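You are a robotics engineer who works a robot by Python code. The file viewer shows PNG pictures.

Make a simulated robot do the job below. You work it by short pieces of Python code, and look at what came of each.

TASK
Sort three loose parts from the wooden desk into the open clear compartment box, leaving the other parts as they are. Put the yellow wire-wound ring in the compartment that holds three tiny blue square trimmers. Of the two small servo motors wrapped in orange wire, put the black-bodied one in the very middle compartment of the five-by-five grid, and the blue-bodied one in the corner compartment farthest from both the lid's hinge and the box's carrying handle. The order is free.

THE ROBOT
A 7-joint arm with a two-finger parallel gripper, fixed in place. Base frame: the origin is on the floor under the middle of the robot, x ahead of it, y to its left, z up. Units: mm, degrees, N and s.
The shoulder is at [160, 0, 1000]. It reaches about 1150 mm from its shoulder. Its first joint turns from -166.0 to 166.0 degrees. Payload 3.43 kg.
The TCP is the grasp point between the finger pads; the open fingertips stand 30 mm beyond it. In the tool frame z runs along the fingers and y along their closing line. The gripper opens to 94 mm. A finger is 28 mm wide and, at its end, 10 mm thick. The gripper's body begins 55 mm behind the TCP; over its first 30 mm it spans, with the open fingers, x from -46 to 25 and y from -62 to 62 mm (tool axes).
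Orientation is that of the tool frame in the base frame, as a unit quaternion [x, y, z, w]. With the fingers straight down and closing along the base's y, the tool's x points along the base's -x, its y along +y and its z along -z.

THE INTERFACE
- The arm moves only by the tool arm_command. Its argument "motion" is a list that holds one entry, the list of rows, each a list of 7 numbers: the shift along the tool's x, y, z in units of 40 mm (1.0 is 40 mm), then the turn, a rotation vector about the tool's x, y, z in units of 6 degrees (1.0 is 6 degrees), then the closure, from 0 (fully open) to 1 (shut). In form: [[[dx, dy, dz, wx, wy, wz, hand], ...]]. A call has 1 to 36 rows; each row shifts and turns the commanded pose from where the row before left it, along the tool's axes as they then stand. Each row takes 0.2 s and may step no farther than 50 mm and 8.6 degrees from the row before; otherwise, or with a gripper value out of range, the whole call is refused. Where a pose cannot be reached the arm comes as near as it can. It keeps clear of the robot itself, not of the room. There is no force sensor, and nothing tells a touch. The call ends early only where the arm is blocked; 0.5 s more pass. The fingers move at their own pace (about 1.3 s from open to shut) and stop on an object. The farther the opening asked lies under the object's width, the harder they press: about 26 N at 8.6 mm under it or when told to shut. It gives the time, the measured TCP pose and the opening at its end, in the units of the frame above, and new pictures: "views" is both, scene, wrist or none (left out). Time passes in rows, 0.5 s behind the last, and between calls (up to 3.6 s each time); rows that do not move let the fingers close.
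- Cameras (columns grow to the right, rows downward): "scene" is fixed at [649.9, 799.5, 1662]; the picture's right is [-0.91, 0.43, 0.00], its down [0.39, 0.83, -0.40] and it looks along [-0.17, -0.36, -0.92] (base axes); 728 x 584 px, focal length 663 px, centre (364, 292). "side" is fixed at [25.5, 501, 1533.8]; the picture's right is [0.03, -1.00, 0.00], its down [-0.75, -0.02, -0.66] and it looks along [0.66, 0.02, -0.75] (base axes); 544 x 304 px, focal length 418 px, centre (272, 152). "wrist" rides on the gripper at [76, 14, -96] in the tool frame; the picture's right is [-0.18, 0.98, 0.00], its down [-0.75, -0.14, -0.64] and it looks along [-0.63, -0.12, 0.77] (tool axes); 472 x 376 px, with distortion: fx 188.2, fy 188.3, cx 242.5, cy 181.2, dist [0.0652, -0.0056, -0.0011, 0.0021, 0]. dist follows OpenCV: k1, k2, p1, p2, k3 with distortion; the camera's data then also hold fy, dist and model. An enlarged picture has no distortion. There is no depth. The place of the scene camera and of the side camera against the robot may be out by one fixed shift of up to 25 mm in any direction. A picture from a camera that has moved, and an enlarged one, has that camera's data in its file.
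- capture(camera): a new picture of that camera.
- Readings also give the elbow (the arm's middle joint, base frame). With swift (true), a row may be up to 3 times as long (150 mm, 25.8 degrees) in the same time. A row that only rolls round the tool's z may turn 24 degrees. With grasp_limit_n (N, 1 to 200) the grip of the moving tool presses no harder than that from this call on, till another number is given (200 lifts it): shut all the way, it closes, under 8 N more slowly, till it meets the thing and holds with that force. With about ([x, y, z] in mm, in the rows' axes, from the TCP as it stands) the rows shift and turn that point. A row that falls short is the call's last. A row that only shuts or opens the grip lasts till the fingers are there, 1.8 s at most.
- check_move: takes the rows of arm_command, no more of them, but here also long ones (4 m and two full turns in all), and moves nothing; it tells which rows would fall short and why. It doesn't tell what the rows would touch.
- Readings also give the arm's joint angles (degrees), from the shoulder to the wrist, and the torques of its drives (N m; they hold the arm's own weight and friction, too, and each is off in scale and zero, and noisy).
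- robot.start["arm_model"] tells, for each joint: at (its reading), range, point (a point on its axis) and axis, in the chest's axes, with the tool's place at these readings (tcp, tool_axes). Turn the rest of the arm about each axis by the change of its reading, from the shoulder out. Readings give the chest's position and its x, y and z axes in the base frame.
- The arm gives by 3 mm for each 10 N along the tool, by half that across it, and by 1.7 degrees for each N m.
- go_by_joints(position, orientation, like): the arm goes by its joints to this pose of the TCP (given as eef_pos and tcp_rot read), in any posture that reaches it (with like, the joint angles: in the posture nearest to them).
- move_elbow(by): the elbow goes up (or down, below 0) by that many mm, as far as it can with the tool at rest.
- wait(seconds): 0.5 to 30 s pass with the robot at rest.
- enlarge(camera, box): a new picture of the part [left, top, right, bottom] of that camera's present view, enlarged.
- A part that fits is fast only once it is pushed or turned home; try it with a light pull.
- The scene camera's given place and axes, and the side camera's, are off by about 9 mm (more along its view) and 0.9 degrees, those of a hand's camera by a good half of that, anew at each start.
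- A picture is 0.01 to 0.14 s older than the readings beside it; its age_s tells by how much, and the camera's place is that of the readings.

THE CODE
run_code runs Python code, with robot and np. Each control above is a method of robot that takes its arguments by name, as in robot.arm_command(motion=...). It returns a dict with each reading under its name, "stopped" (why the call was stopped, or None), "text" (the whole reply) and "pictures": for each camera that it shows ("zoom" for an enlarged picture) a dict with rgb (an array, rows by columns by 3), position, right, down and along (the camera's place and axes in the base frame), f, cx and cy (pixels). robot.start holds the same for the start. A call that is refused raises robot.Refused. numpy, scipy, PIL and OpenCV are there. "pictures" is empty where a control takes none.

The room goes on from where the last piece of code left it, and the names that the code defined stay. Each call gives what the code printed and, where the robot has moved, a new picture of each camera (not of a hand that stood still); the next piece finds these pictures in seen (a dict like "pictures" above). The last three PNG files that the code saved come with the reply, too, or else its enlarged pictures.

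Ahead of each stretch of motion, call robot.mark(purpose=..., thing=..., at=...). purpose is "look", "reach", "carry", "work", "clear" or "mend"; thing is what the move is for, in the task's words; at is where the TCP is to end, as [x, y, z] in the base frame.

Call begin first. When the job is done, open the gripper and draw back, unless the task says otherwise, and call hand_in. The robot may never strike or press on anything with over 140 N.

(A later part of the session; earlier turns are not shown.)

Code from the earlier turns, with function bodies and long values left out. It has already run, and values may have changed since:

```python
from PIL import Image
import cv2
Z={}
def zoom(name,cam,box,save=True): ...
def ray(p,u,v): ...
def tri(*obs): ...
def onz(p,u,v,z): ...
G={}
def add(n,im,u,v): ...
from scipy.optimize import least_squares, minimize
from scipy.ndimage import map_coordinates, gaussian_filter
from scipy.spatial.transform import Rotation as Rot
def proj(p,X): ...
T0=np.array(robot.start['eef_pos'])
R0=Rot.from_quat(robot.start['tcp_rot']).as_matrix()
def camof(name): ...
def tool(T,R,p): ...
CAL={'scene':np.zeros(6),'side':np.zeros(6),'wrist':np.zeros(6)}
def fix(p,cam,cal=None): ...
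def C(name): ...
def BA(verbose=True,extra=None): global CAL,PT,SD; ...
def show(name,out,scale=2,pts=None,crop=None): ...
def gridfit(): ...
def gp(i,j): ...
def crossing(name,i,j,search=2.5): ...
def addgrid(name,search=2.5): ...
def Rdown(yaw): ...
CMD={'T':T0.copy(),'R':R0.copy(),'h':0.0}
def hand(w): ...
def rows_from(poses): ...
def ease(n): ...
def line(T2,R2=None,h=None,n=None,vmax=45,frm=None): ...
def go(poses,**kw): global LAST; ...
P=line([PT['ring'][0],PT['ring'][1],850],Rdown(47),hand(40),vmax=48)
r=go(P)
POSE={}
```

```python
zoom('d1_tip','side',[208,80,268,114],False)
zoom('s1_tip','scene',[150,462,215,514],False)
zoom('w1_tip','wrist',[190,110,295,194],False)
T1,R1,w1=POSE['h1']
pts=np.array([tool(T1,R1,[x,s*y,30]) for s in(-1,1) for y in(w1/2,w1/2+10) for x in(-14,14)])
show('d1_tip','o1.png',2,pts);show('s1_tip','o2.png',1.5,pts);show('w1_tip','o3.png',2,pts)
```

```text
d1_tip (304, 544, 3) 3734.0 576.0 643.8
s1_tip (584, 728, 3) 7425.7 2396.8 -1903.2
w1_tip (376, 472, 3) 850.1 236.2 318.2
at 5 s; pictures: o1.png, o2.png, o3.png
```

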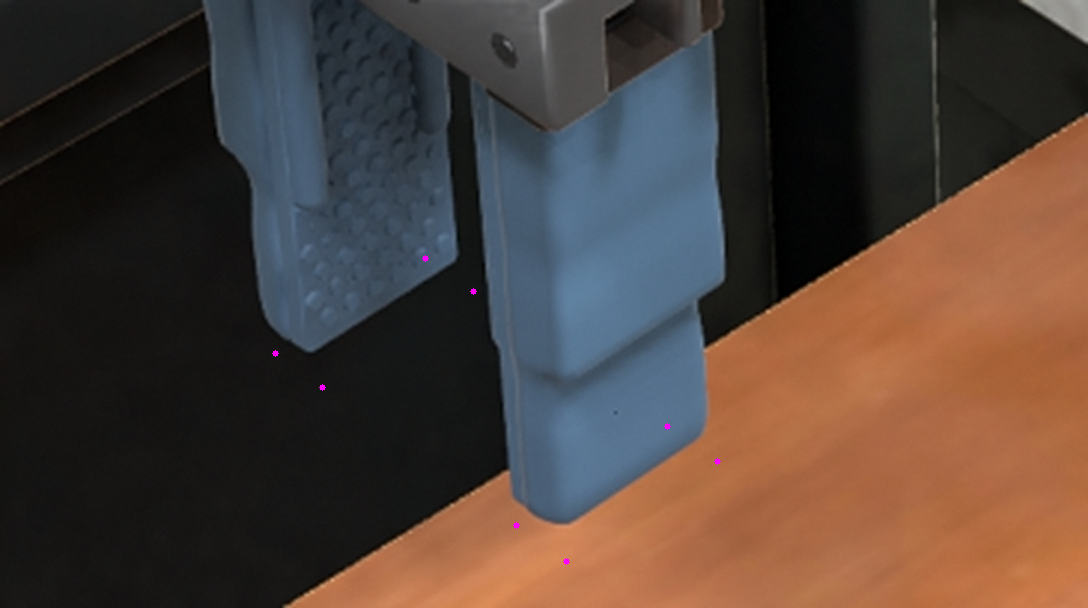

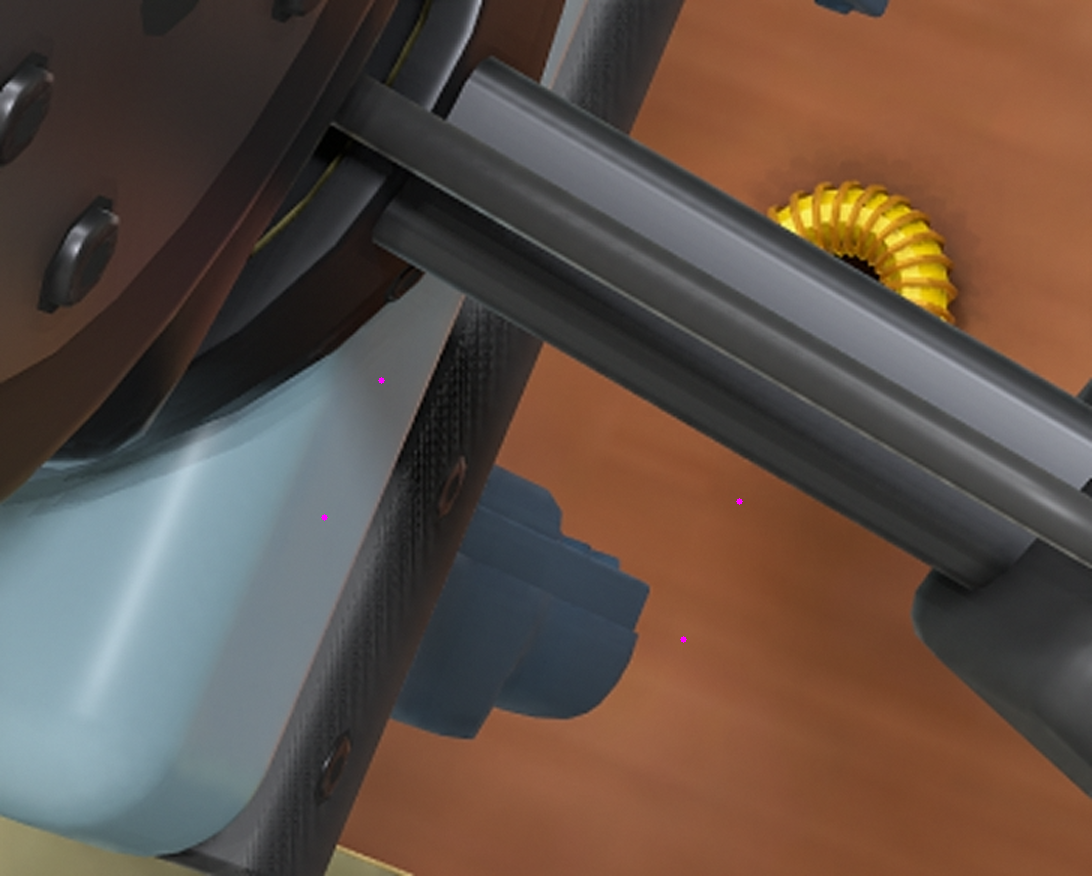

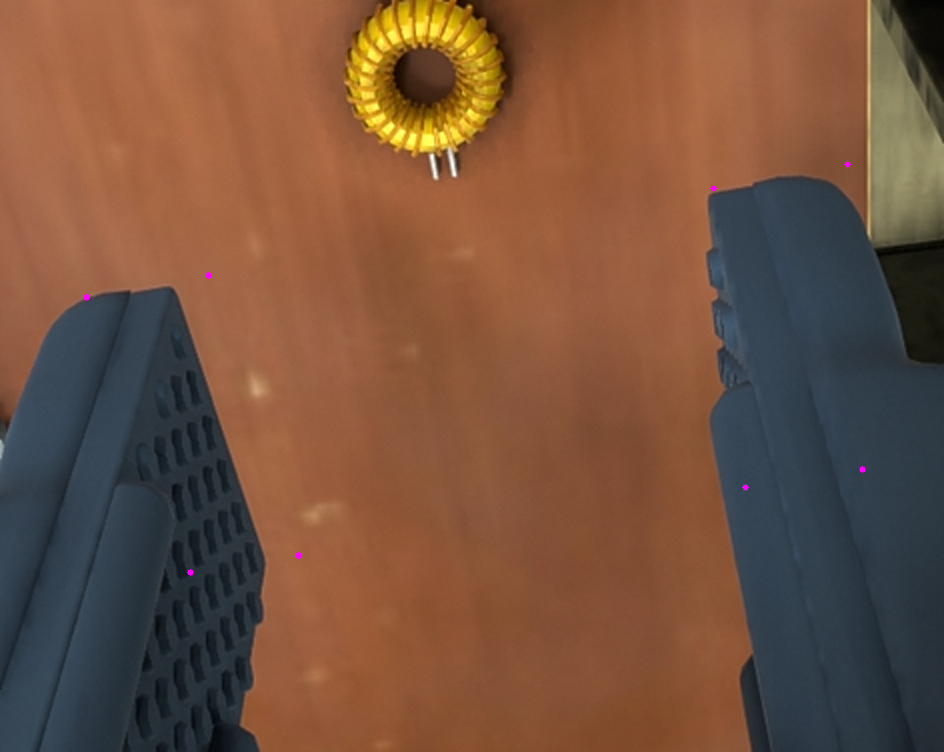

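```python
POSE['h0']=(T0,R0,94.1)
FK=[] # image,u,v,pose,sx,sy
FK+=[('w1_tip',87,143.5,'h1',1,-1),('w1_tip',132.5,281,'h1',-1,-1),('w1_tip',354.5,97.5,'h1',1,1),
('d1_tip',155.5,176,'h1',1,1),('d1_tip',228.5,129.5,'h1',-1,1),('d1_tip',256.5,248.5,'h1',1,-1),
('s1_tip',432.7,392.7,'h1',1,1),('s1_tip',587.3,10.7,'h1',1,-1),
('s_grip',178,139,'h0',-1,-1),('s_grip',291,99,'h0',1,-1),
('w0f1',266,55,'h0',1,-1),('w0f1',307,143,'h0',-1,-1),('w0f2',107,42,'h0',1,1),('w0f2',103,150,'h0',-1,1),('d_grip',93,277,'h0',1,1)]
add('ring','w1_ring',224,139)
FP=np.array([13.5,1.0,29.7])
PERR={}
def poseof(a): return 'h'+a[1:].split('_')[0].rstrip('abcdefghijklmnopqrstuvwxyz')[:2].rstrip('abcdefghijklmnopqrstuvwxyz')
import re
def poseof(a): return 'h'+re.match(r'w(\d+)',a).group(1)
def pfix(p,k,perr):
    if k not in perr: return p
    e=perr[k];T=POSE[k][0];dR=Rot.from_rotvec(np.radians(e[3:])).as_matrix();q=dict(p)
    q['position']=T+e[:3]+dR@(p['position']-T)
    for s in('right','down','along'): q[s]=dR@p[s]
    return q
def C(name):
    p=fix(Z[name],camof(name))
    return pfix(p,poseof(name),PERR) if name[0]=='w' else p
from scipy.sparse import lil_matrix
def BA(verbose=True):
    global CAL,PT,FP,PERR,SD
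    names=[n for n,o in G.items() if len(set((a[0] if a[0]!='w' else poseof(a)) for a,_,_ in o))>1]
    X0=np.array([tri(*[(C(a),u,v) for a,u,v in G[n]])[0] for n in names])
    byim={}
    for i,n in enumerate(names):
        for a,u,v in G[n]: byim.setdefault(a,[]).append((i,u,v))
    byim={a:np.array(l,float) for a,l in byim.items()}
    base={'scene':663,'side':417.6,'wrist':188.2}
    ks=sorted(POSE);n0=24+6*len(ks)
    gi=[i for i,n in enumerate(names) if isinstance(n,tuple) and not isinstance(n[0],str)]
    mi=[i for i,n in enumerate(names) if isinstance(n,tuple) and n[0]=='mat']
    di=[i for i,n in enumerate(names) if isinstance(n,tuple) and n[0]=='desk']
    def res(x,split=False):
        cal={'scene':x[:6],'side':x[6:12],'wrist':x[12:18]};sh=x[18:21];fp=x[21:24]
        perr=dict(zip(ks,x[24:n0].reshape(-1,6)));X=x[n0:].reshape(-1,3)
        out={};cache={}
        def cam(a):
            if a not in cache:
                p=fix(Z[a],camof(a),cal);cache[a]=pfix(p,poseof(a),perr) if a[0]=='w' else p
            return cache[a]
        for a,l in byim.items():
            p=cam(a);sg=max(0.6,0.15*p['f']/base[camof(a)])
            out[a]=((proj(p,X[l[:,0].astype(int)])-l[:,1:])/sg).ravel()
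        k=[]
        for a,u,v,h,sx,sy in FK:
            p=cam(a);T,R,w=POSE[h];e=perr[h]
            W=T+e[:3]+Rot.from_rotvec(np.radians(e[3:])).as_matrix()@R@np.array([sx*fp[0],sy*(w/2+fp[1]),fp[2]])
            k.append((proj(p,W)[0]-[u,v])*((W-p['position'])@p['along'])/p['f']/0.4)
        out['known']=np.concatenate(k)
        out['prior']=np.concatenate([(x[:3]-sh)/6,x[3:6]/0.55,(x[6:9]-sh)/6,x[9:12]/0.55,x[12:15]/3,x[15:18]/0.33,sh/11,(fp-[13.5,1,29.7])/[0.7,1,0.5]])
        out['pose']=(x[24:n0].reshape(-1,6)/[0.7,0.7,0.7,0.12,0.12,0.12]).ravel()
        for nm,ii,s in(('level',gi,0.5),('mat',mi,0.4),('desk',di,0.4)):
            if ii: out[nm]=(X[ii,2]-X[ii,2].mean())/s
        return out if split else np.concatenate(list(out.values()))
    x0=np.concatenate([CAL['scene'],CAL['side'],CAL['wrist'],np.zeros(3),FP,np.concatenate([PERR.get(k,np.zeros(6)) for k in ks]),X0.ravel()])
    s=least_squares(res,x0,loss='soft_l1',f_scale=1.5,x_scale='jac',max_nfev=25,ftol=1e-5)
    x=s.x;CAL={'scene':x[:6],'side':x[6:12],'wrist':x[12:18]};FP=x[21:24];PERR=dict(zip(ks,x[24:n0].reshape(-1,6)));PT=dict(zip(names,x[n0:].reshape(-1,3)))
    sd=np.sqrt(np.diag(np.linalg.pinv(s.jac.T@s.jac)));SD=dict(zip(names,sd[n0:].reshape(-1,3)))
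    if verbose:
        for k,v in list(CAL.items())+list(PERR.items()): print(k,np.round(v,2).tolist())
        print('FP',FP,{a:round(float(np.sqrt(np.mean(r**2))),2) for a,r in res(x,True).items()})
        print('known',res(x,True)['known']*0.4)
        for nm,ii in(('rim',gi),('mat',mi),('desk',di)):
            if ii: print(nm,x[n0:].reshape(-1,3)[ii,2].mean())
        for n in['ring','black','blue','trim']:
            if n in PT: print(n,PT[n],SD[n])
BA();GM,e=gridfit()
def ortho(name,c,z,size=(200,200),res=0.3,yaw=0):
    nx,ny=int(size[0]/res),int(size[1]/res)
    u=(np.arange(nx)-nx/2)*res;v=(np.arange(ny)-ny/2)*res
    U,V=np.meshgrid(u,v);a=np.array([np.cos(np.radians(yaw)),np.sin(np.radians(yaw))]);b=np.array([a[1],-a[0]])
    X=np.stack([c[0]+U*a[0]+V*b[0],c[1]+U*a[1]+V*b[1],np.full_like(U,z)],-1).reshape(-1,3)
    p=C(name);uv=proj(p,X).astype(np.float32).reshape(ny,nx,2)
    uv[((X-p['position'])@p['along']<10).reshape(ny,nx)]=-100
    return cv2.remap(Z[name]['rgb'],uv[...,0],uv[...,1],cv2.INTER_CUBIC,borderValue=(0,0,0))
zm=PT['ring'][2]-3
Image.fromarray(np.hstack([ortho(n,(740,540),zm,(160,260),0.4,47) for n in['s_mat1','d_mat1','w1_a','w1_b']])).save('o1.png')
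```

```text
scene [-0.92, 6.56, -18.59, -0.14, 0.64, -0.33]
side [2.64, 1.89, -22.85, -0.15, 0.11, -0.17]
wrist [0.36, -0.11, 9.24, 0.08, -0.07, -0.01]
h0 [-0.21, -0.05, 0.0, 0.03, 0.07, -0.01]
h1 [0.2, 0.04, 0.05, -0.01, -0.06, 0.01]
FP [13.8  0.9 29.6] {'s_box1': 0.17, 'd_box2': 0.26, 'd_box': 0.29, 'w0b': 0.33, 'w0': 0.22, 'd_box3': 0.22, 's_box2': 0.14, 'd_box1': 0.15, 's_ring': 0.39, 'd_ring': 0.44, 'w1_ring': 0.39, 's_black': 0.02, 'd_black': 0.05, 's_blue': 0.0, 'd_blue': 0.01, 'known': 1.05, 'prior': 0.81, 'pose': 0.26, 'level': 0.11}
known [ 0.6 -0.2  0.7  0.1  0.8 -0.3 -0.3  0.1  0.2 -0.2  0.   0.1 -0.2 -0.1 -0.3  0.2 -0.1 -0.1  0.   0.  -1.1  0.2 -0.8  0.1 -0.5  0.2 -0.7 -0.8 -0.2  0.1]
rim 793.0687540973258
ring [780.1 611.4 756. ] [0.8 0.8 1.2]
black [835.8 484.9 764.6] [0.9 0.8 1.2]
blue [725.9 681.1 764.7] [0.8 0.8 1.1]
trim [463.7 659.5 760.5] [0.8 0.8 1.1]
at 5 s; pictures: o1.png
```

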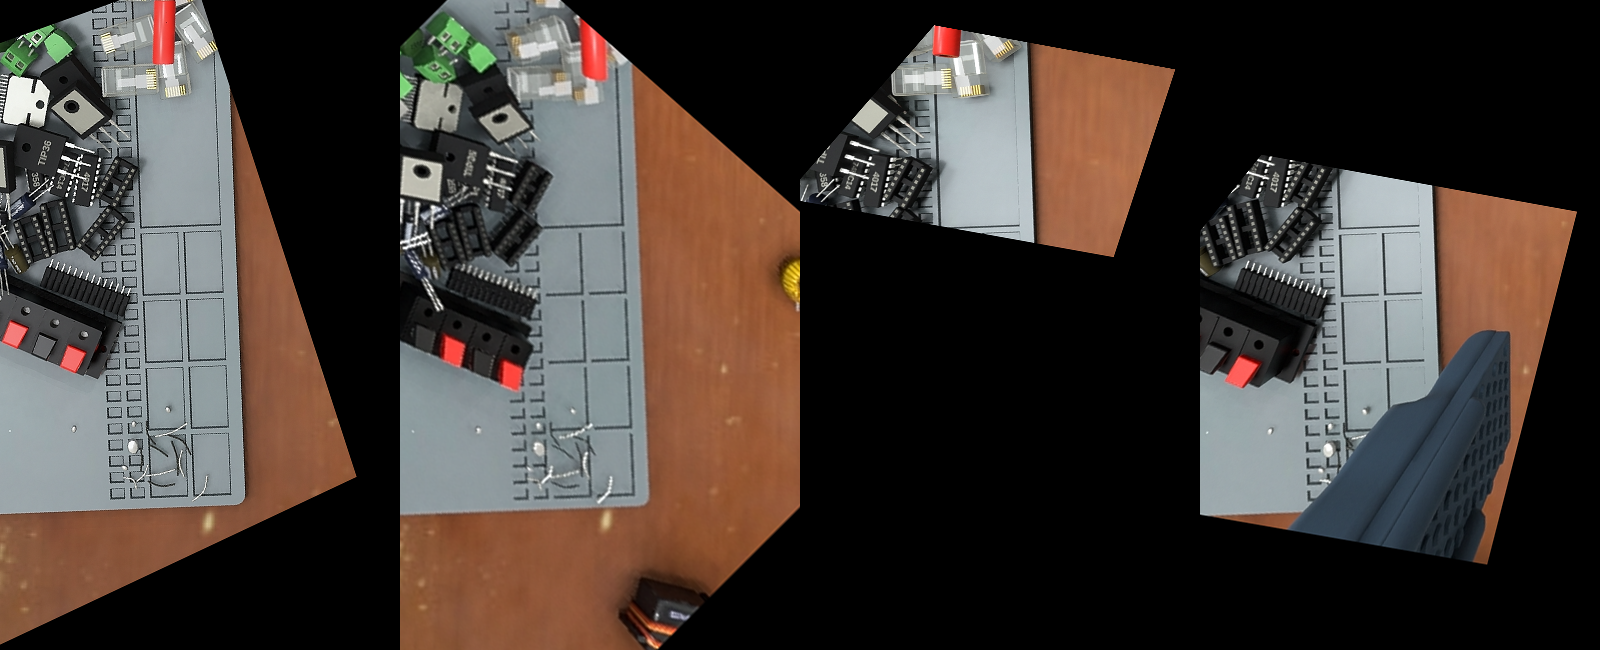

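```python
for h,a in(('h0','w0'),('h1','w1_ring')):
    T,R,w=POSE[h];p=Z[a]
    print(h,np.round(R.T@(p['position']-T),2).tolist(),np.round(R.T@p['right'],4).tolist(),np.round(R.T@p['along'],4).tolist())
zoom('d1_ring','side',[200,100,290,150],False)
zoom('w1_desk','wrist',[170,20,300,124],False)
zoom('w1_desk2','wrist',[190,110,290,190],False)
def hp(im):
    g=im.astype(float).mean(2);return (gaussian_filter(g,1.5)-gaussian_filter(g,8)).astype(np.float32)
c=(780,611)
ims=[ortho(n,c,752,(130,150),0.3,47) for n in['s_desk','s_ring','d1_ring','w1_desk2']]
Image.fromarray(np.hstack([np.clip(128+hp(i)*12,0,255).astype(np.uint8) for i in ims])).save('o1.png')
```

```text
h0 [77.01, 14.9, -95.35] [-0.1826, 0.9832, -0.0005] [-0.6282, -0.1162, 0.7694]
h1 [77.37, 13.98, -95.37] [-0.1843, 0.9829, 0.0012] [-0.631, -0.1192, 0.7665]
d1_ring (304, 544, 3) 2524.3 435.2 315.2
w1_desk (376, 472, 3) 692.5 263.4 575.7
w1_desk2 (376, 472, 3) 891.9 247.9 334.1
at 5 s; pictures: o1.png
```

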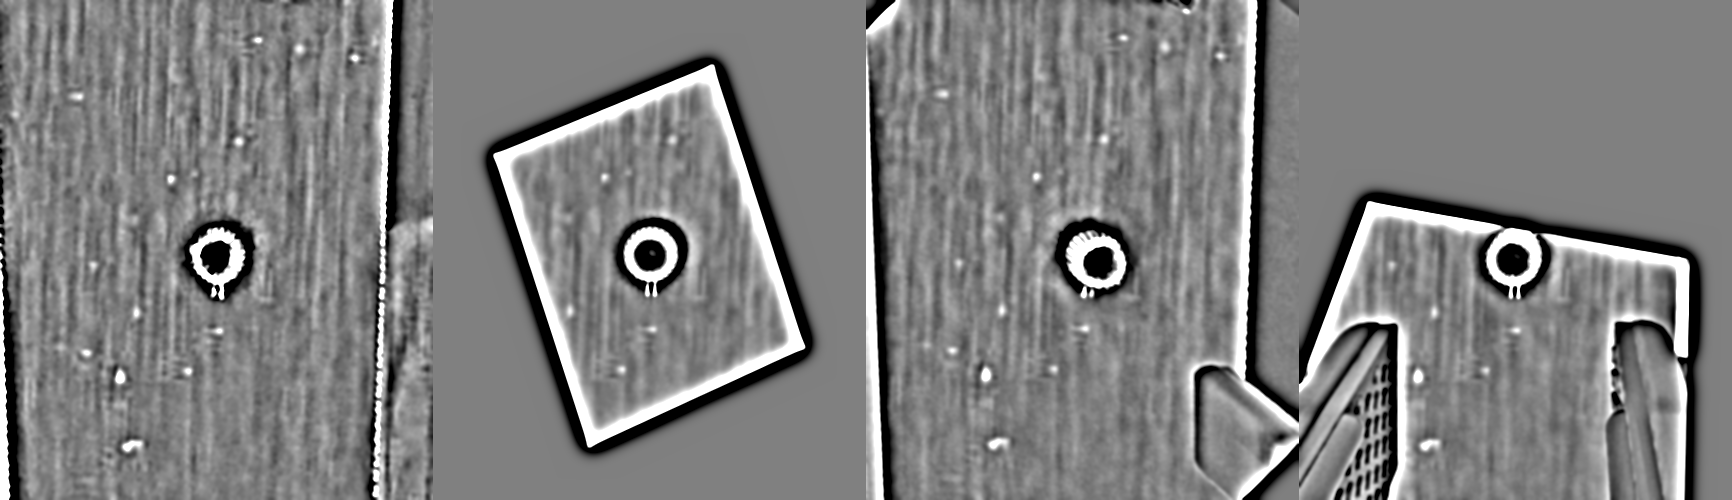

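```python
RAW={}  # pose -> (T,R read, camera pos, camera R as given)
def camR(p):
    U,_,Vt=np.linalg.svd(np.stack([p['right'],p['down'],p['along']],1));return U@Vt
def regpose(h,T,R,w,p): RAW[h]=(np.array(T,float),R,w,np.array(p['position'],float),camR(p))
regpose('h0',*POSE['h0'],Z['w0']);regpose('h1',*POSE['h1'],Z['w1_ring'])
def remount():
    global MP,MR
    MP=np.mean([R.T@(c-T) for T,R,w,c,Rc in RAW.values()],0)
    MR=Rot.from_matrix([R.T@Rc for T,R,w,c,Rc in RAW.values()]).mean().as_matrix()
    for h,(T,R,w,c,Rc) in RAW.items():
        R2=Rc@MR.T;Ra=Rot.from_matrix([R,R2]).mean().as_matrix();T2=c-Ra@MP
        POSE[h]=((T+T2)/2,Ra,w)
    for a in Z:
        if a[0]=='w' and poseof(a) in POSE:
            T,R,w=POSE[poseof(a)];Z[a]['position']=T+R@MP;Z[a]['right'],Z[a]['down'],Z[a]['along']=(R@MR).T
remount()
def valid(name,X,m):
    p=C(name);H,W=Z[name]['rgb'].shape[:2]
    cs=np.array([[X[0]+a*m,X[1]+b*m,X[2]] for a in(-1,1) for b in(-1,1)]);uv=proj(p,cs)
    return ((cs-p['position'])@p['along']).min()>10 and uv.min()>0 and uv[:,0].max()<W and uv[:,1].max()<H
def match(key,X,ref,others,half=5,srch=3,res=0.2,thr=0.7):
    if not valid(ref,X,half+1): return 0
    def f(n,s):
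        g=ortho(n,X[:2],X[2],(2*s+8,2*s+8),res).astype(float).mean(2)
        g=(gaussian_filter(g,0.5/res)-gaussian_filter(g,2.0/res)).astype(np.float32);k=int(4/res);return g[k:-k,k:-k]
    t=f(ref,half);obs=[]
    for n in others:
        if not valid(n,X,half+1): continue
        g=f(n,half+srch);cc=cv2.matchTemplate(g,t,cv2.TM_CCOEFF_NORMED)
        _,mx,_,(x,y)=cv2.minMaxLoc(cc)
        if mx<thr or min(x,y)<1 or x>cc.shape[1]-2 or y>cc.shape[0]-2: continue
        dx=0.5*(cc[y,x-1]-cc[y,x+1])/(cc[y,x-1]-2*mx+cc[y,x+1]);dy=0.5*(cc[y-1,x]-cc[y+1,x])/(cc[y-1,x]-2*mx+cc[y+1,x])
        ox=(x+dx-(g.shape[1]-t.shape[1])/2)*res;oy=(y+dy-(g.shape[0]-t.shape[0])/2)*res
        obs.append((n,*proj(C(n),np.array(X)+[ox,-oy,0])[0]))
    if obs:
        old=[o for o in G.get(key,[]) if o[0] not in [q[0] for q in obs]]
        if not any(o[0]==ref for o in old): old.append((ref,*proj(C(ref),X)[0]))
        G[key]=old+obs
    return len(obs)
a=np.array([np.cos(np.radians(47)),np.sin(np.radians(47))]);b=np.array([a[1],-a[0]])
spots=[(120,376),(133,444),(187,371),(217,330),(136,312),(171,179),(239,141),(257,40),(299,48),(76,96),(86,352)]
for k,(u,v) in enumerate(spots):
    X=np.r_[np.array(c)+(u-216.5)*.3*a+(v-250)*.3*b,752]
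    print(k,match(('desk',k),X,'s_desk',['d1_ring','w1_desk','w1_desk2','s_ring'],half=4),end='; ')
BA();GM,e=gridfit();print(GM)
```

```text
0 2; 1 2; 2 3; 3 3; 4 3; 5 3; 6 3; 7 2; 8 2; 9 2; 10 1; scene [-1.09, 4.97, -18.39, -0.24, 0.69, -0.33]
side [2.97, 2.65, -22.39, -0.19, 0.16, -0.17]
wrist [0.31, 0.27, 8.51, 0.19, -0.03, -0.03]
h0 [-0.11, -0.11, -0.04, 0.01, 0.05, -0.03]
h1 [0.11, 0.1, 0.09, -0.0, -0.03, 0.01]
FP [13.8  0.9 29.6] {'s_box1': 0.2, 'd_box2': 0.22, 'd_box': 0.29, 'w0b': 0.36, 'w0': 0.23, 'd_box3': 0.24, 's_box2': 0.13, 'd_box1': 0.21, 's_ring': 0.74, 'd_ring': 1.31, 'w1_ring': 1.25, 's_black': 0.14, 'd_black': 0.29, 's_blue': 0.09, 'd_blue': 0.17, 's_desk': 0.54, 'd1_ring': 0.29, 'w1_desk2': 0.28, 'w1_desk': 0.17, 'known': 0.65, 'prior': 0.78, 'pose': 0.19, 'level': 0.1, 'desk': 0.16}
known [-0.   0.   0.1  0.3 -0.   0.  -0.4 -0.   0.1 -0.3 -0.   0.  -0.1 -0.2 -0.2  0.  -0.2 -0.1  0.   0.  -0.1 -0.1  0.1 -0.2 -0.1  0.1 -0.3 -1.1 -0.3  0.1]
rim 793.1188077927187
desk 751.2335306119425
ring [780.3 611.5 754.9] [0.8 0.8 1.3]
black [835.7 484.9 764.3] [0.8 0.8 1.2]
blue [725.9 681.  764.4] [0.8 0.8 1.1]
trim [463.6 659.5 760.5] [0.7 0.8 1. ]
[[382.  546.1 793.2]
 [-28.3  26.5  -0. ]
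 [ 37.4  40.   -0. ]]
at 5 s; pictures: none, as the robot has not moved
```

```python
PU=np.linalg.norm(GM[1]);PV=np.linalg.norm(GM[2]);YB=np.degrees(np.arctan2(GM[2][1],GM[2][0]));print(PU,PV,YB)
def gridimg(im,res,step=10,col=(0,255,0)):
    im=im.copy();H,W=im.shape[:2];ov=im.copy()
    for k in range(-20,21):
        x=int(round(W/2+k*step/res));y=int(round(H/2+k*step/res))
        cv2.line(ov,(x,0),(x,H),col,1);cv2.line(ov,(0,y),(W,y),col,1)
        if 0<x<W: cv2.putText(im,str(k*step),(x+2,12),0,0.4,(255,255,0),1)
        if 0<y<H: cv2.putText(im,str(k*step),(2,y-2),0,0.4,(255,255,0),1)
    return cv2.addWeighted(ov,0.3,im,0.7,0)
# picture right = away from handle, picture down = towards the latch side
ims=[gridimg(ortho('s_trim',gp(.5,2.5)[:2],z,(70,56),0.1,YB),0.1) for z in(793.1,758)]
Image.fromarray(np.hstack(ims)).save('o1.png')
ims=[gridimg(ortho('s_corner',gp(.5,4.5)[:2],z,(70,56),0.1,YB),0.1) for z in(793.1,756)]
Image.fromarray(np.hstack(ims)).save('o2.png')
ims=[gridimg(ortho('s_'+n,PT[n][:2],764,(60,60),0.1,0),0.1) for n in('black','blue')]+[gridimg(ortho('s_ring',PT['ring'][:2],754.5,(30,60),0.1,0),0.1)]
Image.fromarray(np.hstack(ims)).save('o3.png')
```

```text
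38.77183611792906 54.758518193465854 46.955389662136675
at 5 s; pictures: o1.png, o2.png, o3.png
```

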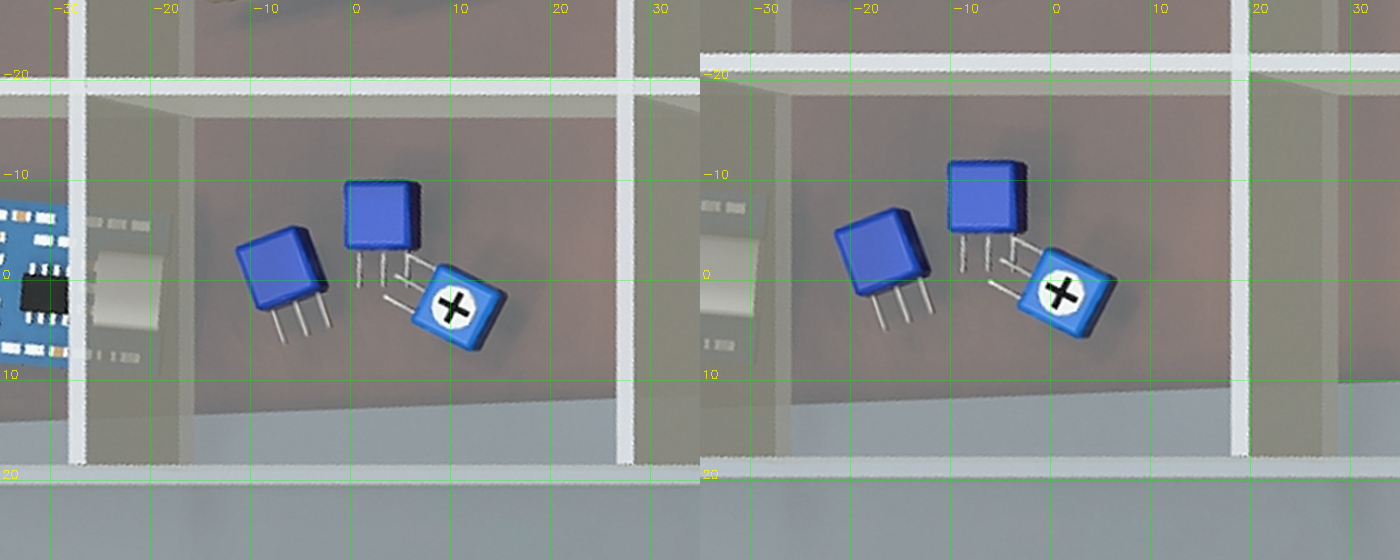

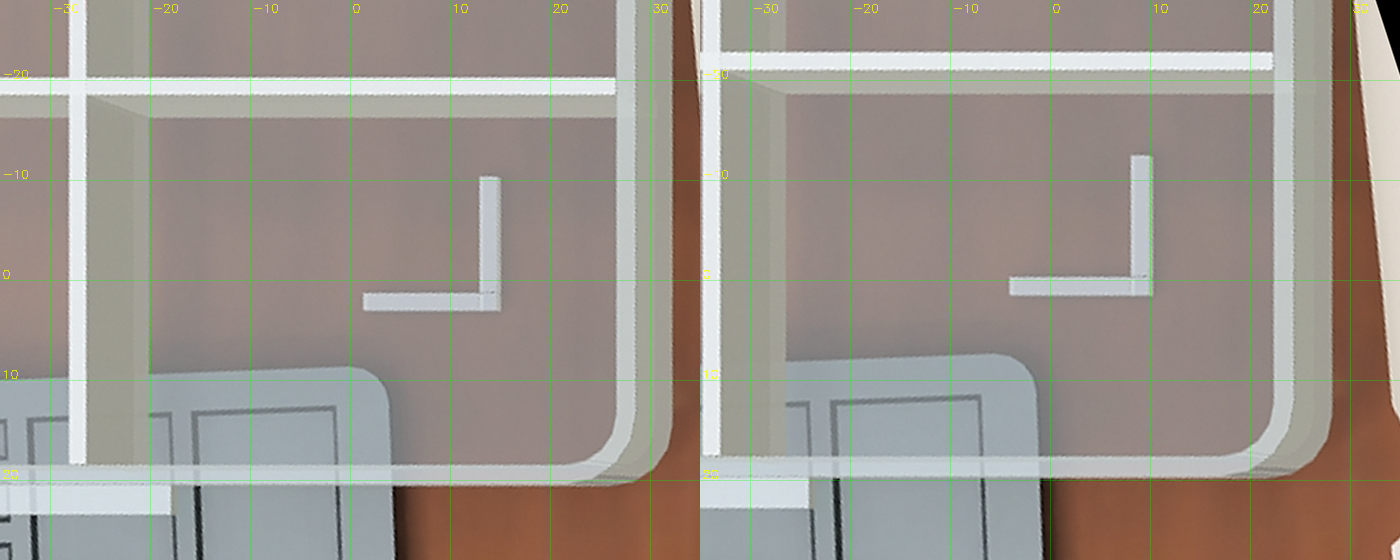

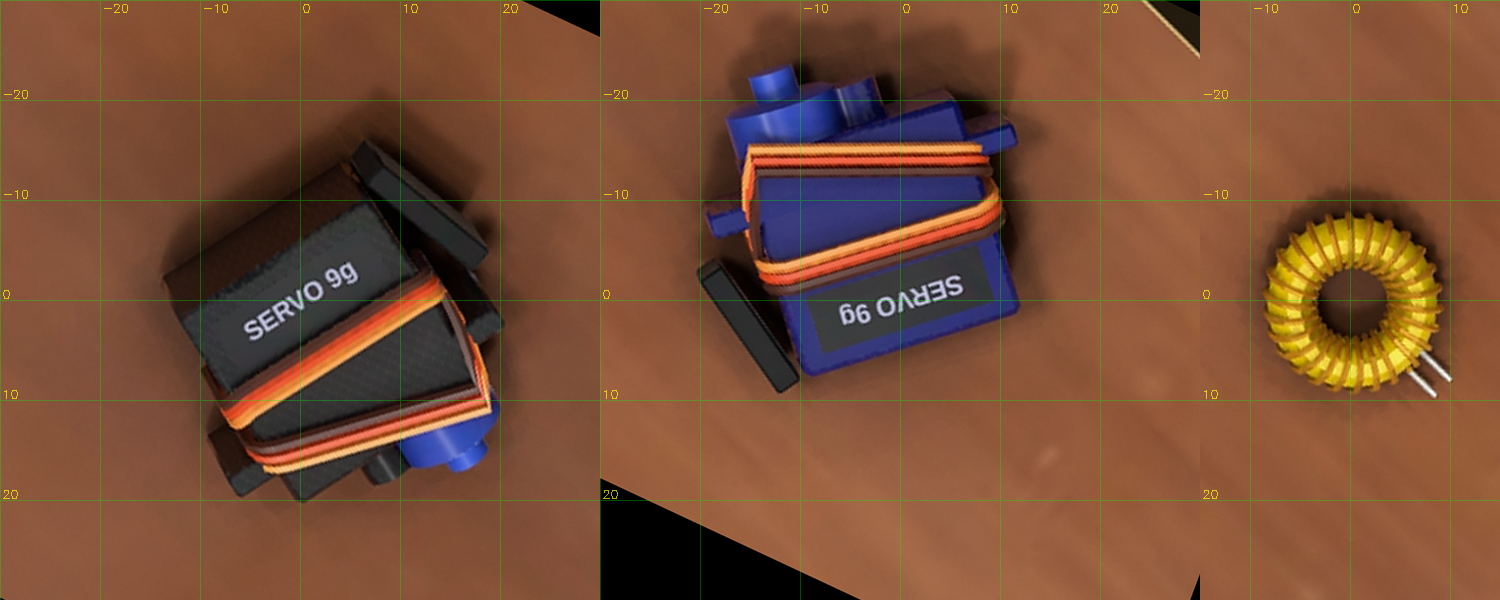

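```python
zoom('w1_f','wrist',[250,120,350,230],False)
zoom('w1_g','wrist',[135,130,235,240],False)
remount()
def planeview(name,h,x,yr,zr,res=0.12):
    T,R,w=POSE[h];e=PERR[h];T=T+e[:3];R=Rot.from_rotvec(np.radians(e[3:])).as_matrix()@R
    ys=np.arange(yr[0],yr[1],res);zs=np.arange(zr[0],zr[1],res);Y,Zz=np.meshgrid(ys,zs)
    X=T+np.stack([np.full_like(Y,x),Y,Zz],-1).reshape(-1,3)@R.T
    uv=proj(C(name),X).astype(np.float32).reshape(*Y.shape,2)
    im=cv2.remap(Z[name]['rgb'],uv[...,0],uv[...,1],cv2.INTER_CUBIC)
    im=np.clip((im/255.)**0.7*255,0,255).astype(np.uint8)
    ov=im.copy()
    for y in range(int(np.ceil(yr[0]/5))*5,int(yr[1]),5):
        u=int((y-yr[0])/res);cv2.line(ov,(u,0),(u,im.shape[0]),(0,255,0),1);cv2.putText(im,str(y),(u,12),0,0.4,(255,255,0),1)
    for z in range(int(np.ceil(zr[0]/5))*5,int(zr[1]),5):
        v=int((z-zr[0])/res);cv2.line(ov,(0,v),(im.shape[1],v),(0,255,0),1);cv2.putText(im,str(z),(2,v),0,0.4,(255,255,0),1)
    return cv2.addWeighted(ov,0.25,im,0.75,0)
Image.fromarray(np.hstack([planeview('w1_g','h1',13,(-50,-10),(-45,36)),planeview('w1_f','h1',13,(10,50),(-45,36)),planeview('w0f1','h0',13,(-77,-37),(-45,36)),planeview('w0f2','h0',13,(37,77),(-45,36))])).save('o1.png')
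```

```text
w1_f (376, 472, 3) 647.9 42.3 208.9
w1_g (376, 472, 3) 647.4 430.8 175.0
at 5 s; pictures: o1.png
```

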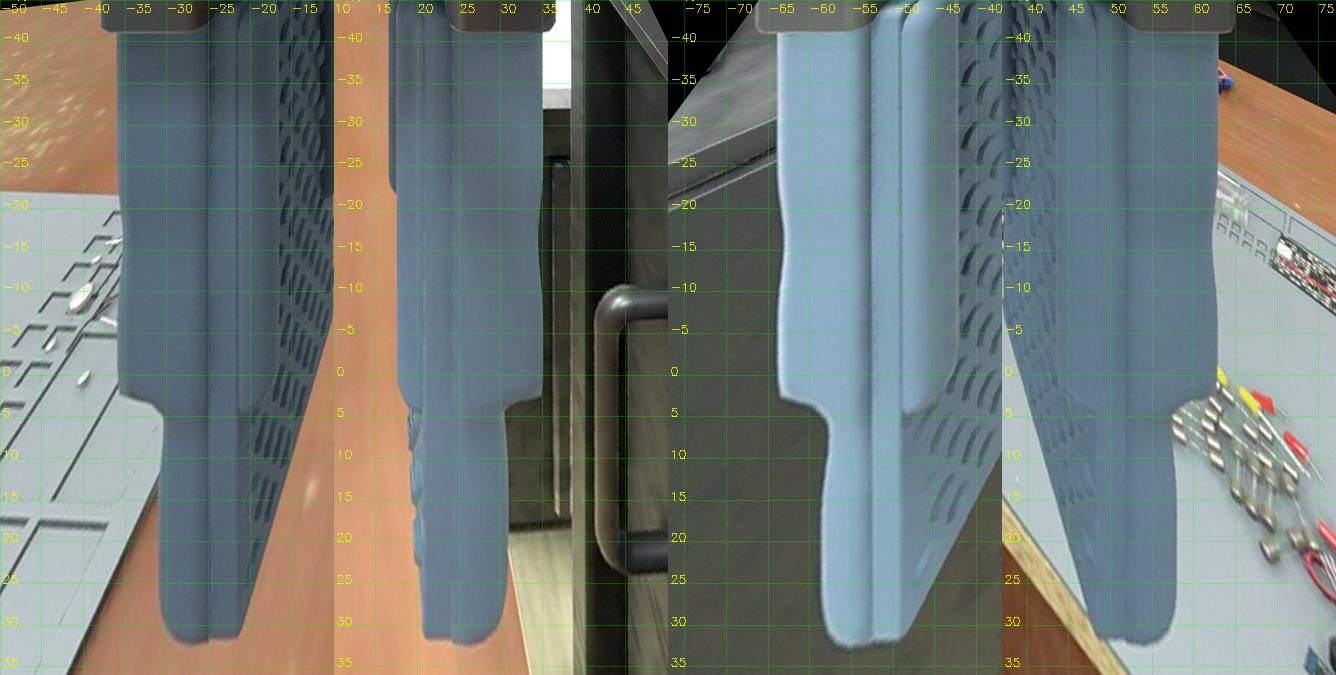

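```python
def actual(h):
    T,R,w=POSE[h];e=PERR.get(h,np.zeros(6));return T+e[:3],Rot.from_rotvec(np.radians(e[3:])).as_matrix()@R
def snap(h):
    r=robot.capture(camera='wrist');p=r['pictures']['wrist']
    s=r if 'eef_pos' in r else LAST
    regpose(h,s['eef_pos'],Rot.from_quat(s['tcp_rot']).as_matrix(),s['width'],p)
    Z['w'+h[1:]+'_raw']=p;remount()
    T,R=actual(h);print(h,'actual',T,'minus cmd',T-CMD['T'],'rot',np.round(np.degrees(Rot.from_matrix(R@CMD['R'].T).as_rotvec()),2).tolist(),'w',s['width'])
T,R=actual('h1');print(T-CMD['T'],np.degrees(Rot.from_matrix(R@CMD['R'].T).as_rotvec()))
CMD['T'],CMD['R']=T,R
Rg=Rdown(YB)
tg=np.r_[PT['ring'][:2],781.9]-3.5*Rg[:,0]
robot.mark(purpose='reach',thing='yellow wire-wound ring',at=tg.tolist())
r=go(line(tg,Rg,hand(29),n=6))
snap('h2')
zoom('w2_tip','wrist',[190,110,300,198]);zoom('d2_tip','side',[207,104,267,138]);remount()
```

```text
[-2.   1.   0.5] [-0.2  0.4  0.3]
stopped None pos [785.1, 610.1, 780.9] err [ 2.3  1.  -1. ] roterr [0.17, -0.19, -0.28] w 29.7 q [-47.6, 64.8, -7.4, 55.9, 7.7, 59.5, 83.8] tau [1.38, -52.12, 0.39, -14.9, 0.22, 0.39, -0.01]
h2 actual [785.1 609.9 781.1] minus cmd [ 2.3  0.8 -0.8] rot [0.12, -0.22, -0.28] w 29.7
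w2_tip (376, 472, 3) 812.0 225.7 303.8
d2_tip (304, 544, 3) 3734.0 584.9 429.2
at 7 s; pictures: scene, wrist, side, w2_tip.png, d2_tip.png
```

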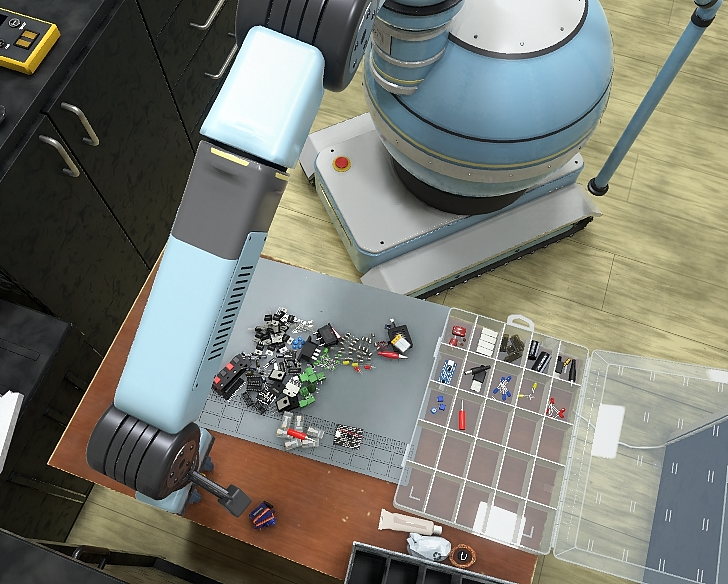

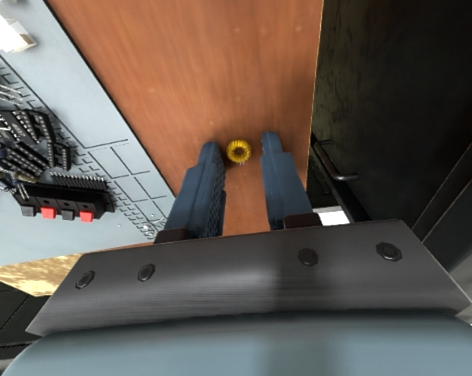

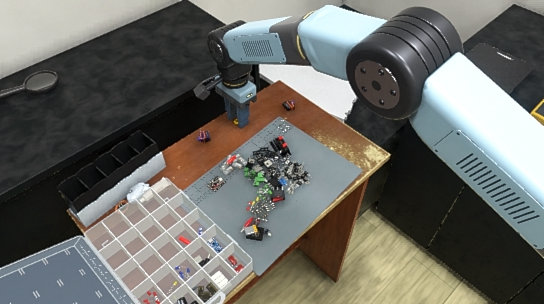

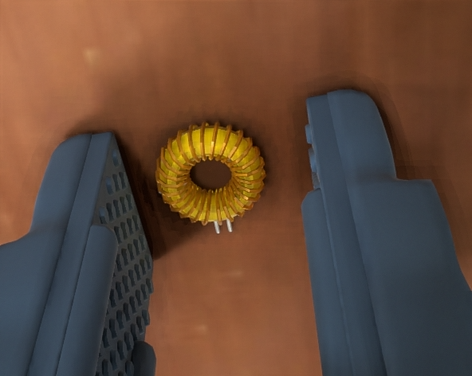

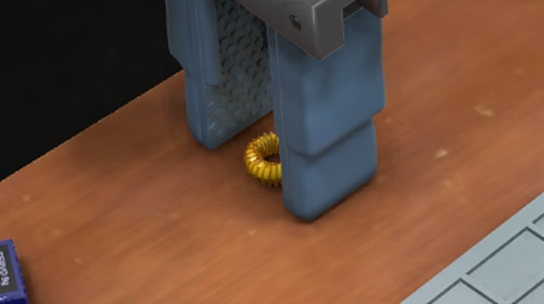

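```python
zoom('w2_desk','wrist',[150,0,320,136],False);zoom('d2_ring','side',[200,100,290,150],False);remount()
FK+=[('w2_tip',113,132,'h2',1,-1),('w2_tip',306.5,97.5,'h2',1,1),('d2_tip',209,149.5,'h2',1,1)]
G['ring']=[o for o in G['ring'] if o[0]!='d_ring']
for k in range(11):
    if ('desk',k) in PT: print(match(('desk',k),PT[('desk',k)],'s_desk',['w2_desk','w2_tip'],half=4),end=' ')
BA()
T,R=actual('h2');print(T, 'ring in tool',R.T@(PT['ring']-T))
```

```text
w2_desk (376, 472, 3) 531.1 256.9 493.2
d2_ring (304, 544, 3) 2524.3 435.2 315.2
0 0 1 1 0 2 1 1 1 0 0 scene [-1.02, 5.37, -17.76, -0.25, 0.7, -0.34]
side [2.52, 3.07, -21.74, -0.22, 0.16, -0.17]
wrist [0.36, 0.14, 8.46, 0.27, -0.0, -0.03]
h0 [-0.2, -0.09, -0.07, -0.01, 0.05, -0.04]
h1 [0.31, 0.48, -0.32, 0.02, -0.03, -0.01]
h2 [-0.11, -0.39, 0.47, -0.01, 0.0, 0.05]
FP [13.8  0.9 29.6] {'s_box1': 0.2, 'd_box2': 0.21, 'd_box': 0.29, 'w0b': 0.35, 'w0': 0.23, 'd_box3': 0.24, 's_box2': 0.13, 'd_box1': 0.21, 's_ring': 0.56, 'w1_ring': 0.4, 's_black': 0.17, 'd_black': 0.35, 's_blue': 0.11, 'd_blue': 0.22, 's_desk': 0.58, 'd1_ring': 0.27, 'w1_desk2': 0.25, 'w2_tip': 0.55, 'w1_desk': 0.34, 'w2_desk': 0.67, 'known': 0.66, 'prior': 0.79, 'pose': 0.36, 'level': 0.1, 'desk': 0.14}
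known [-0.  -0.1  0.1  0.3  0.  -0.  -0.4  0.   0.1 -0.3 -0.1  0.  -0.1 -0.2 -0.1  0.1 -0.2 -0.1  0.   0.  -0.1 -0.1  0.1 -0.3 -0.1  0.  -0.3 -1.1 -0.3  0.1 -0.1
 -0.1  0.1  0.1  0.5 -0.3]
rim 792.7042941538305
desk 750.5289705532989
ring [781.2 610.7 749.6] [0.7 0.9 2.4]
black [835.9 485.2 763.6] [0.7 0.7 1.1]
blue [726.  681.6 763.8] [0.6 0.6 1. ]
trim [463.4 660.1 760. ] [0.6 0.7 1. ]
[785.  609.5 781.6] ring in tool [ 3.6 -1.8 31.9]
at 7 s; pictures: 060_zoom.png, 061_zoom.png
```

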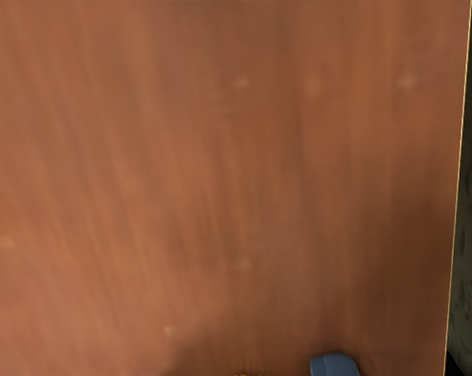

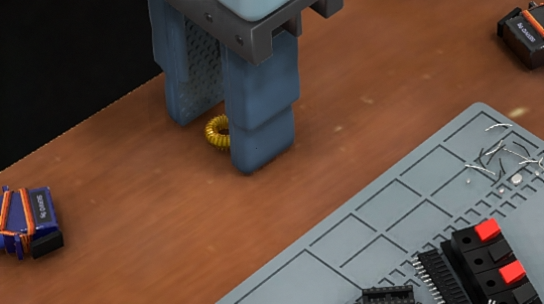

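```python
GM,e=gridfit();YB=np.degrees(np.arctan2(GM[2][1],GM[2][0]))
EU=GM[1]*[1,1,0];EU/=np.linalg.norm(EU);EV=GM[2]*[1,1,0];EV/=np.linalg.norm(EV)
def arc(T2,R2=None,h=None,up=60,down=40,vmax=45,hs=(0.2,0.8),rs=(0.12,0.88),frm=None,zc=None):
    T,R,h0=frm or (CMD['T'],CMD['R'],CMD['h']);R2=R if R2 is None else R2;h=h0 if h is None else h
    T2=np.array(T2,float);from scipy.interpolate import BSpline
    zc=zc if zc is not None else max(T[2]+up,T2[2]+down)
    A=np.r_[T[:2],zc];B=np.r_[T2[:2],zc];d=B-A;k=min(0.33,70/np.linalg.norm(d))
    cp=np.array([T,T+(A-T)*0.55,A,A+k*d,B-k*d,B,T2]);n=len(cp)
    t=np.r_[[0]*3,np.linspace(0,1,n-2),[1]*3];c=BSpline(t,cp,3)(np.linspace(0,1,600))
    L=np.r_[0,np.cumsum(np.linalg.norm(np.diff(c,axis=0),axis=1))]
    rv=Rot.from_matrix(R.T@R2).as_rotvec();ang=np.degrees(np.linalg.norm(rv))
    N=int(np.ceil(1.571*L[-1]/vmax))
    sm=lambda s,r:(lambda x:x*x*(3-2*x))(np.clip((s-r[0])/(r[1]-r[0]),0,1))
    lin=lambda s,r:np.clip((s-r[0])/(r[1]-r[0]),0,1)
    while True:
        ss=ease(N);tt=np.arange(1,N+1)/N;f=sm(tt,(np.arccos(1-2*rs[0])/np.pi,np.arccos(1-2*rs[1])/np.pi))
        if np.diff(np.r_[0,f]).max()*ang<8.4: break
        N+=1
    return [(np.array([np.interp(s*L[-1],L,c[:,i]) for i in range(3)]),R@Rot.from_rotvec(g*rv).as_matrix(),float(h0+(h-h0)*lin(s,hs))) for s,g in zip(ss,f)]
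robot.mark(purpose='reach',thing='yellow wire-wound ring',at=CMD['T'].tolist())
r=go([(CMD['T'],CMD['R'],1.0)],grasp_limit_n=12)
if 13<r['width']<19.5:
    tg=gp(.5,2.5)+3*EV+1.5*EU;tg[2]=836
    robot.mark(purpose='carry',thing='yellow wire-wound ring',at=np.r_[tg[:2],798].tolist())
    P=arc(tg,Rdown(YB),zc=862);print(np.array([p[0] for p in P]))
    r=go(P);snap('h3')
    zoom('w3_tip','wrist',[185,100,305,196]);zoom('w3_box','wrist',[100,0,380,224]);zoom('d3_tip','side',[160,170,270,262]);remount()
```

```text
stopped None pos [783.9, 608.3, 781.6] err [ 1.1 -0.8 -0.3] roterr [0.15, 0.06, -0.24] w 16.9 q [-47.5, 64.8, -7.4, 55.8, 7.8, 59.8, 83.7] tau [1.47, -50.8, 0.57, -14.74, 0.26, 0.33, -0.02]
[[782.8 609.1 786.3]
 [782.8 609.1 799.3]
 [782.3 609.2 820.3]
 [776.3 610.2 847.4]
 [746.7 615.2 860.7]
 [708.9 621.5 862. ]
 [668.4 628.4 862. ]
 [627.  635.3 862. ]
 [586.5 642.2 862. ]
 [548.7 648.5 862. ]
 [515.2 654.2 861.7]
 [487.6 658.8 859.2]
 [468.6 662.  851.4]
 [462.4 663.1 840.4]
 [462.1 663.1 836. ]]
stopped None pos [464.2, 663.7, 834.3] err [ 2.1  0.6 -1.7] roterr [0.04, 0.11, -0.24] w 17.0 q [-70.7, 45.5, -8.0, 89.3, 8.0, 45.8, 102.7] tau [1.54, -43.38, 0.31, -12.76, 0.25, 0.23, -0.05]
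h3 actual [464.4 663.4 834.9] minus cmd [ 2.3  0.2 -1.1] rot [0.04, 0.05, -0.26] w 17.0
w3_tip (376, 472, 3) 745.7 226.6 317.4
w3_box (376, 472, 3) 328.2 240.8 300.7
d3_tip (304, 544, 3) 1380.0 460.3 -59.5
at 11 s; pictures: scene, wrist, side, w3_tip.png, w3_box.png, d3_tip.png
```

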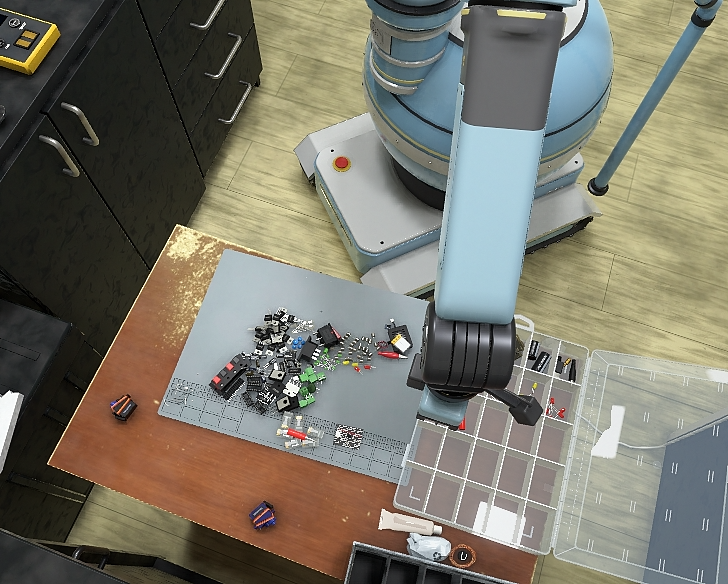

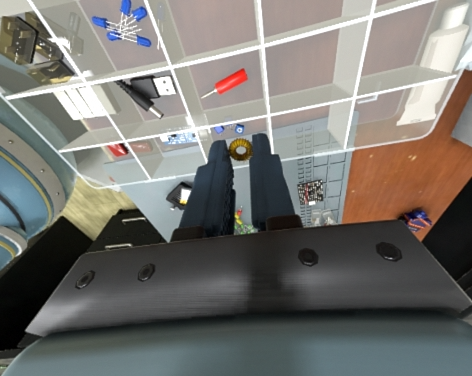

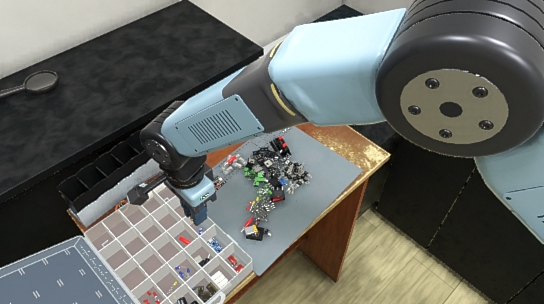

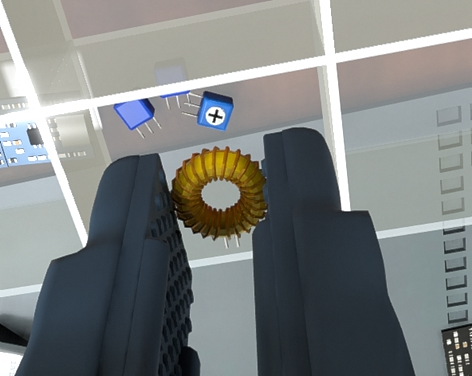

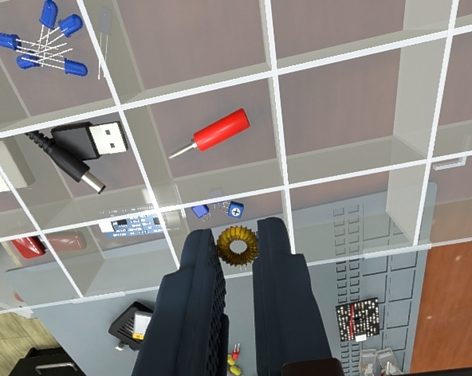

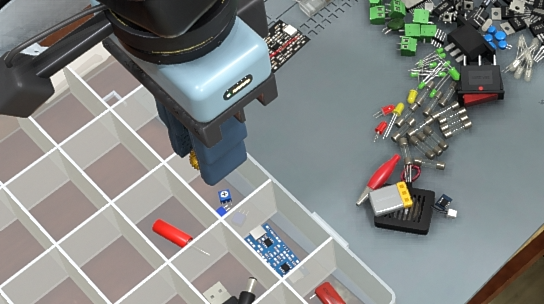

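```python
zoom('w3_l','wrist',[40,0,240,160],False);zoom('w3_r','wrist',[230,0,430,160],False);remount()
for n in['w3_tip','w3_box','w3_l','w3_r','d3_tip']: print(n,addgrid(n))
add('trim','w3_tip',216,116)
FK+=[('w3_tip',158.5,153.5,'h3',1,-1),('w3_tip',263.5,134.5,'h3',1,1)]
BA();GM,e=gridfit();print(GM,e)
YB=np.degrees(np.arctan2(GM[2][1],GM[2][0]));EU=GM[1]*[1,1,0];EU/=np.linalg.norm(EU);EV=GM[2]*[1,1,0];EV/=np.linalg.norm(EV)
def inbox(h,i,j):
    T,R=actual(h);tip=T+30*R[:,2];d=tip-gp(i+.5,j+.5)
    print(h,'tip u(hinge+) %.2f v %.2f above rim %.2f'%(d@EU,d@EV,d[2]),'rot',np.round(np.degrees(Rot.from_matrix(R@Rdown(YB).T).as_rotvec()),2).tolist(),'YB',YB)
inbox('h3',0,2)
```

```text
w3_l (376, 472, 3) 465.7 476.3 425.3
w3_r (376, 472, 3) 465.7 32.5 425.3
w3_tip 2
w3_box 7
w3_l 4
w3_r 4
d3_tip 8
scene [-1.58, 5.47, -17.72, -0.27, 0.67, -0.33]
side [2.02, 3.46, -21.87, -0.2, 0.18, -0.19]
wrist [0.49, -0.24, 8.62, 0.31, -0.04, -0.08]
h0 [-0.3, 0.0, -0.05, 0.01, 0.01, -0.05]
h1 [0.33, 0.53, -0.35, 0.02, -0.05, -0.0]
h2 [-0.11, -0.34, 0.44, -0.01, -0.0, 0.05]
h3 [0.08, -0.17, 0.02, 0.01, 0.07, 0.01]
FP [13.8  0.9 29.6] {'s_box1': 0.4, 'd_box2': 0.31, 'd_box': 0.29, 'w0b': 0.31, 'w0': 0.2, 'w3_box': 0.2, 'w3_l': 0.15, 'd3_tip': 0.12, 'w3_tip': 0.57, 'd_box3': 0.24, 's_box2': 0.15, 'd_box1': 0.15, 'w3_r': 0.18, 's_ring': 0.56, 'w1_ring': 0.39, 's_black': 0.18, 'd_black': 0.37, 's_blue': 0.11, 'd_blue': 0.21, 's_desk': 0.58, 'd1_ring': 0.28, 'w1_desk2': 0.26, 'w2_tip': 0.57, 'w1_desk': 0.34, 'w2_desk': 0.66, 'known': 0.63, 'prior': 0.8, 'pose': 0.35, 'level': 0.1, 'desk': 0.14}
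known [-0.  -0.1  0.1  0.3 -0.  -0.  -0.4 -0.   0.1 -0.3 -0.1 -0.  -0.1 -0.2 -0.2  0.1 -0.2 -0.1 -0.  -0.  -0.1 -0.2  0.1 -0.3 -0.2  0.  -0.4 -1.1 -0.2  0.1 -0.1
 -0.1  0.1  0.1  0.5 -0.3 -0.1 -0.1  0.2  0.1]
rim 792.3077260819988
desk 750.2449823016868
ring [781.2 610.8 749.3] [0.7 0.9 2.4]
black [835.9 485.3 763.4] [0.7 0.6 1.1]
blue [725.9 681.8 763.5] [0.5 0.5 1. ]
trim [463.5 660.2 759.8] [0.5 0.5 0.9]
[[381.6 546.6 792.4]
 [-28.4  26.5  -0. ]
 [ 37.4  40.1  -0. ]] [0.  0.  0.1]
h3 tip u(hinge+) -0.38 v 4.67 above rim 12.64 rot [0.05, 0.11, -0.25] YB 46.96296979585913
at 11 s; pictures: 069_zoom.png, 070_zoom.png
```

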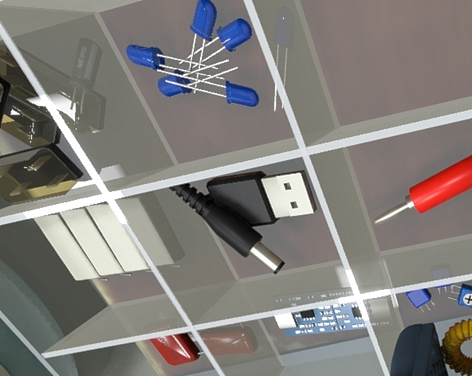

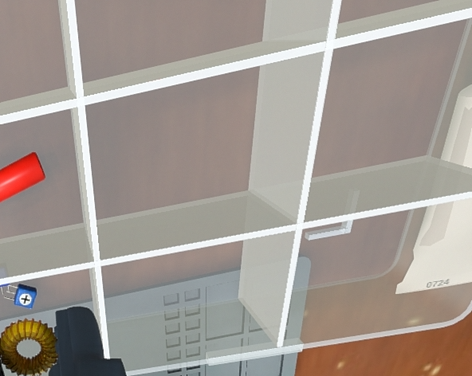

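```python
tg=CMD['T']+1.5*EU-2.9*EV+[0,0,-38.0]
robot.mark(purpose='carry',thing='yellow wire-wound ring',at=(tg+[2,0,-1]).tolist())
r=go(line(tg,Rdown(YB+0.25),n=5))
snap('h4');zoom('w4_box','wrist',[100,20,380,244]);remount()
print(addgrid('w4_box'));inbox('h4',0,2)
```

```text
stopped None pos [460.2, 663.0, 796.7] err [ 1.2  1.  -1.3] roterr [0.15, 0.06, -0.39] w 17.0 q [-70.7, 48.2, -7.6, 89.9, 8.5, 42.4, 102.6] tau [1.79, -42.67, 0.3, -12.37, 0.23, 0.33, -0.03]
h4 actual [460.5 663.1 796.7] minus cmd [ 1.5  1.1 -1.3] rot [0.09, 0.02, -0.4] w 17.0
w4_box (376, 472, 3) 326.9 240.8 267.9
4
h4 tip u(hinge+) 2.43 v 2.01 above rim -25.67 rot [0.09, 0.02, -0.15] YB 46.96296979585913
at 13 s; pictures: scene, wrist, side, w4_box.png
```

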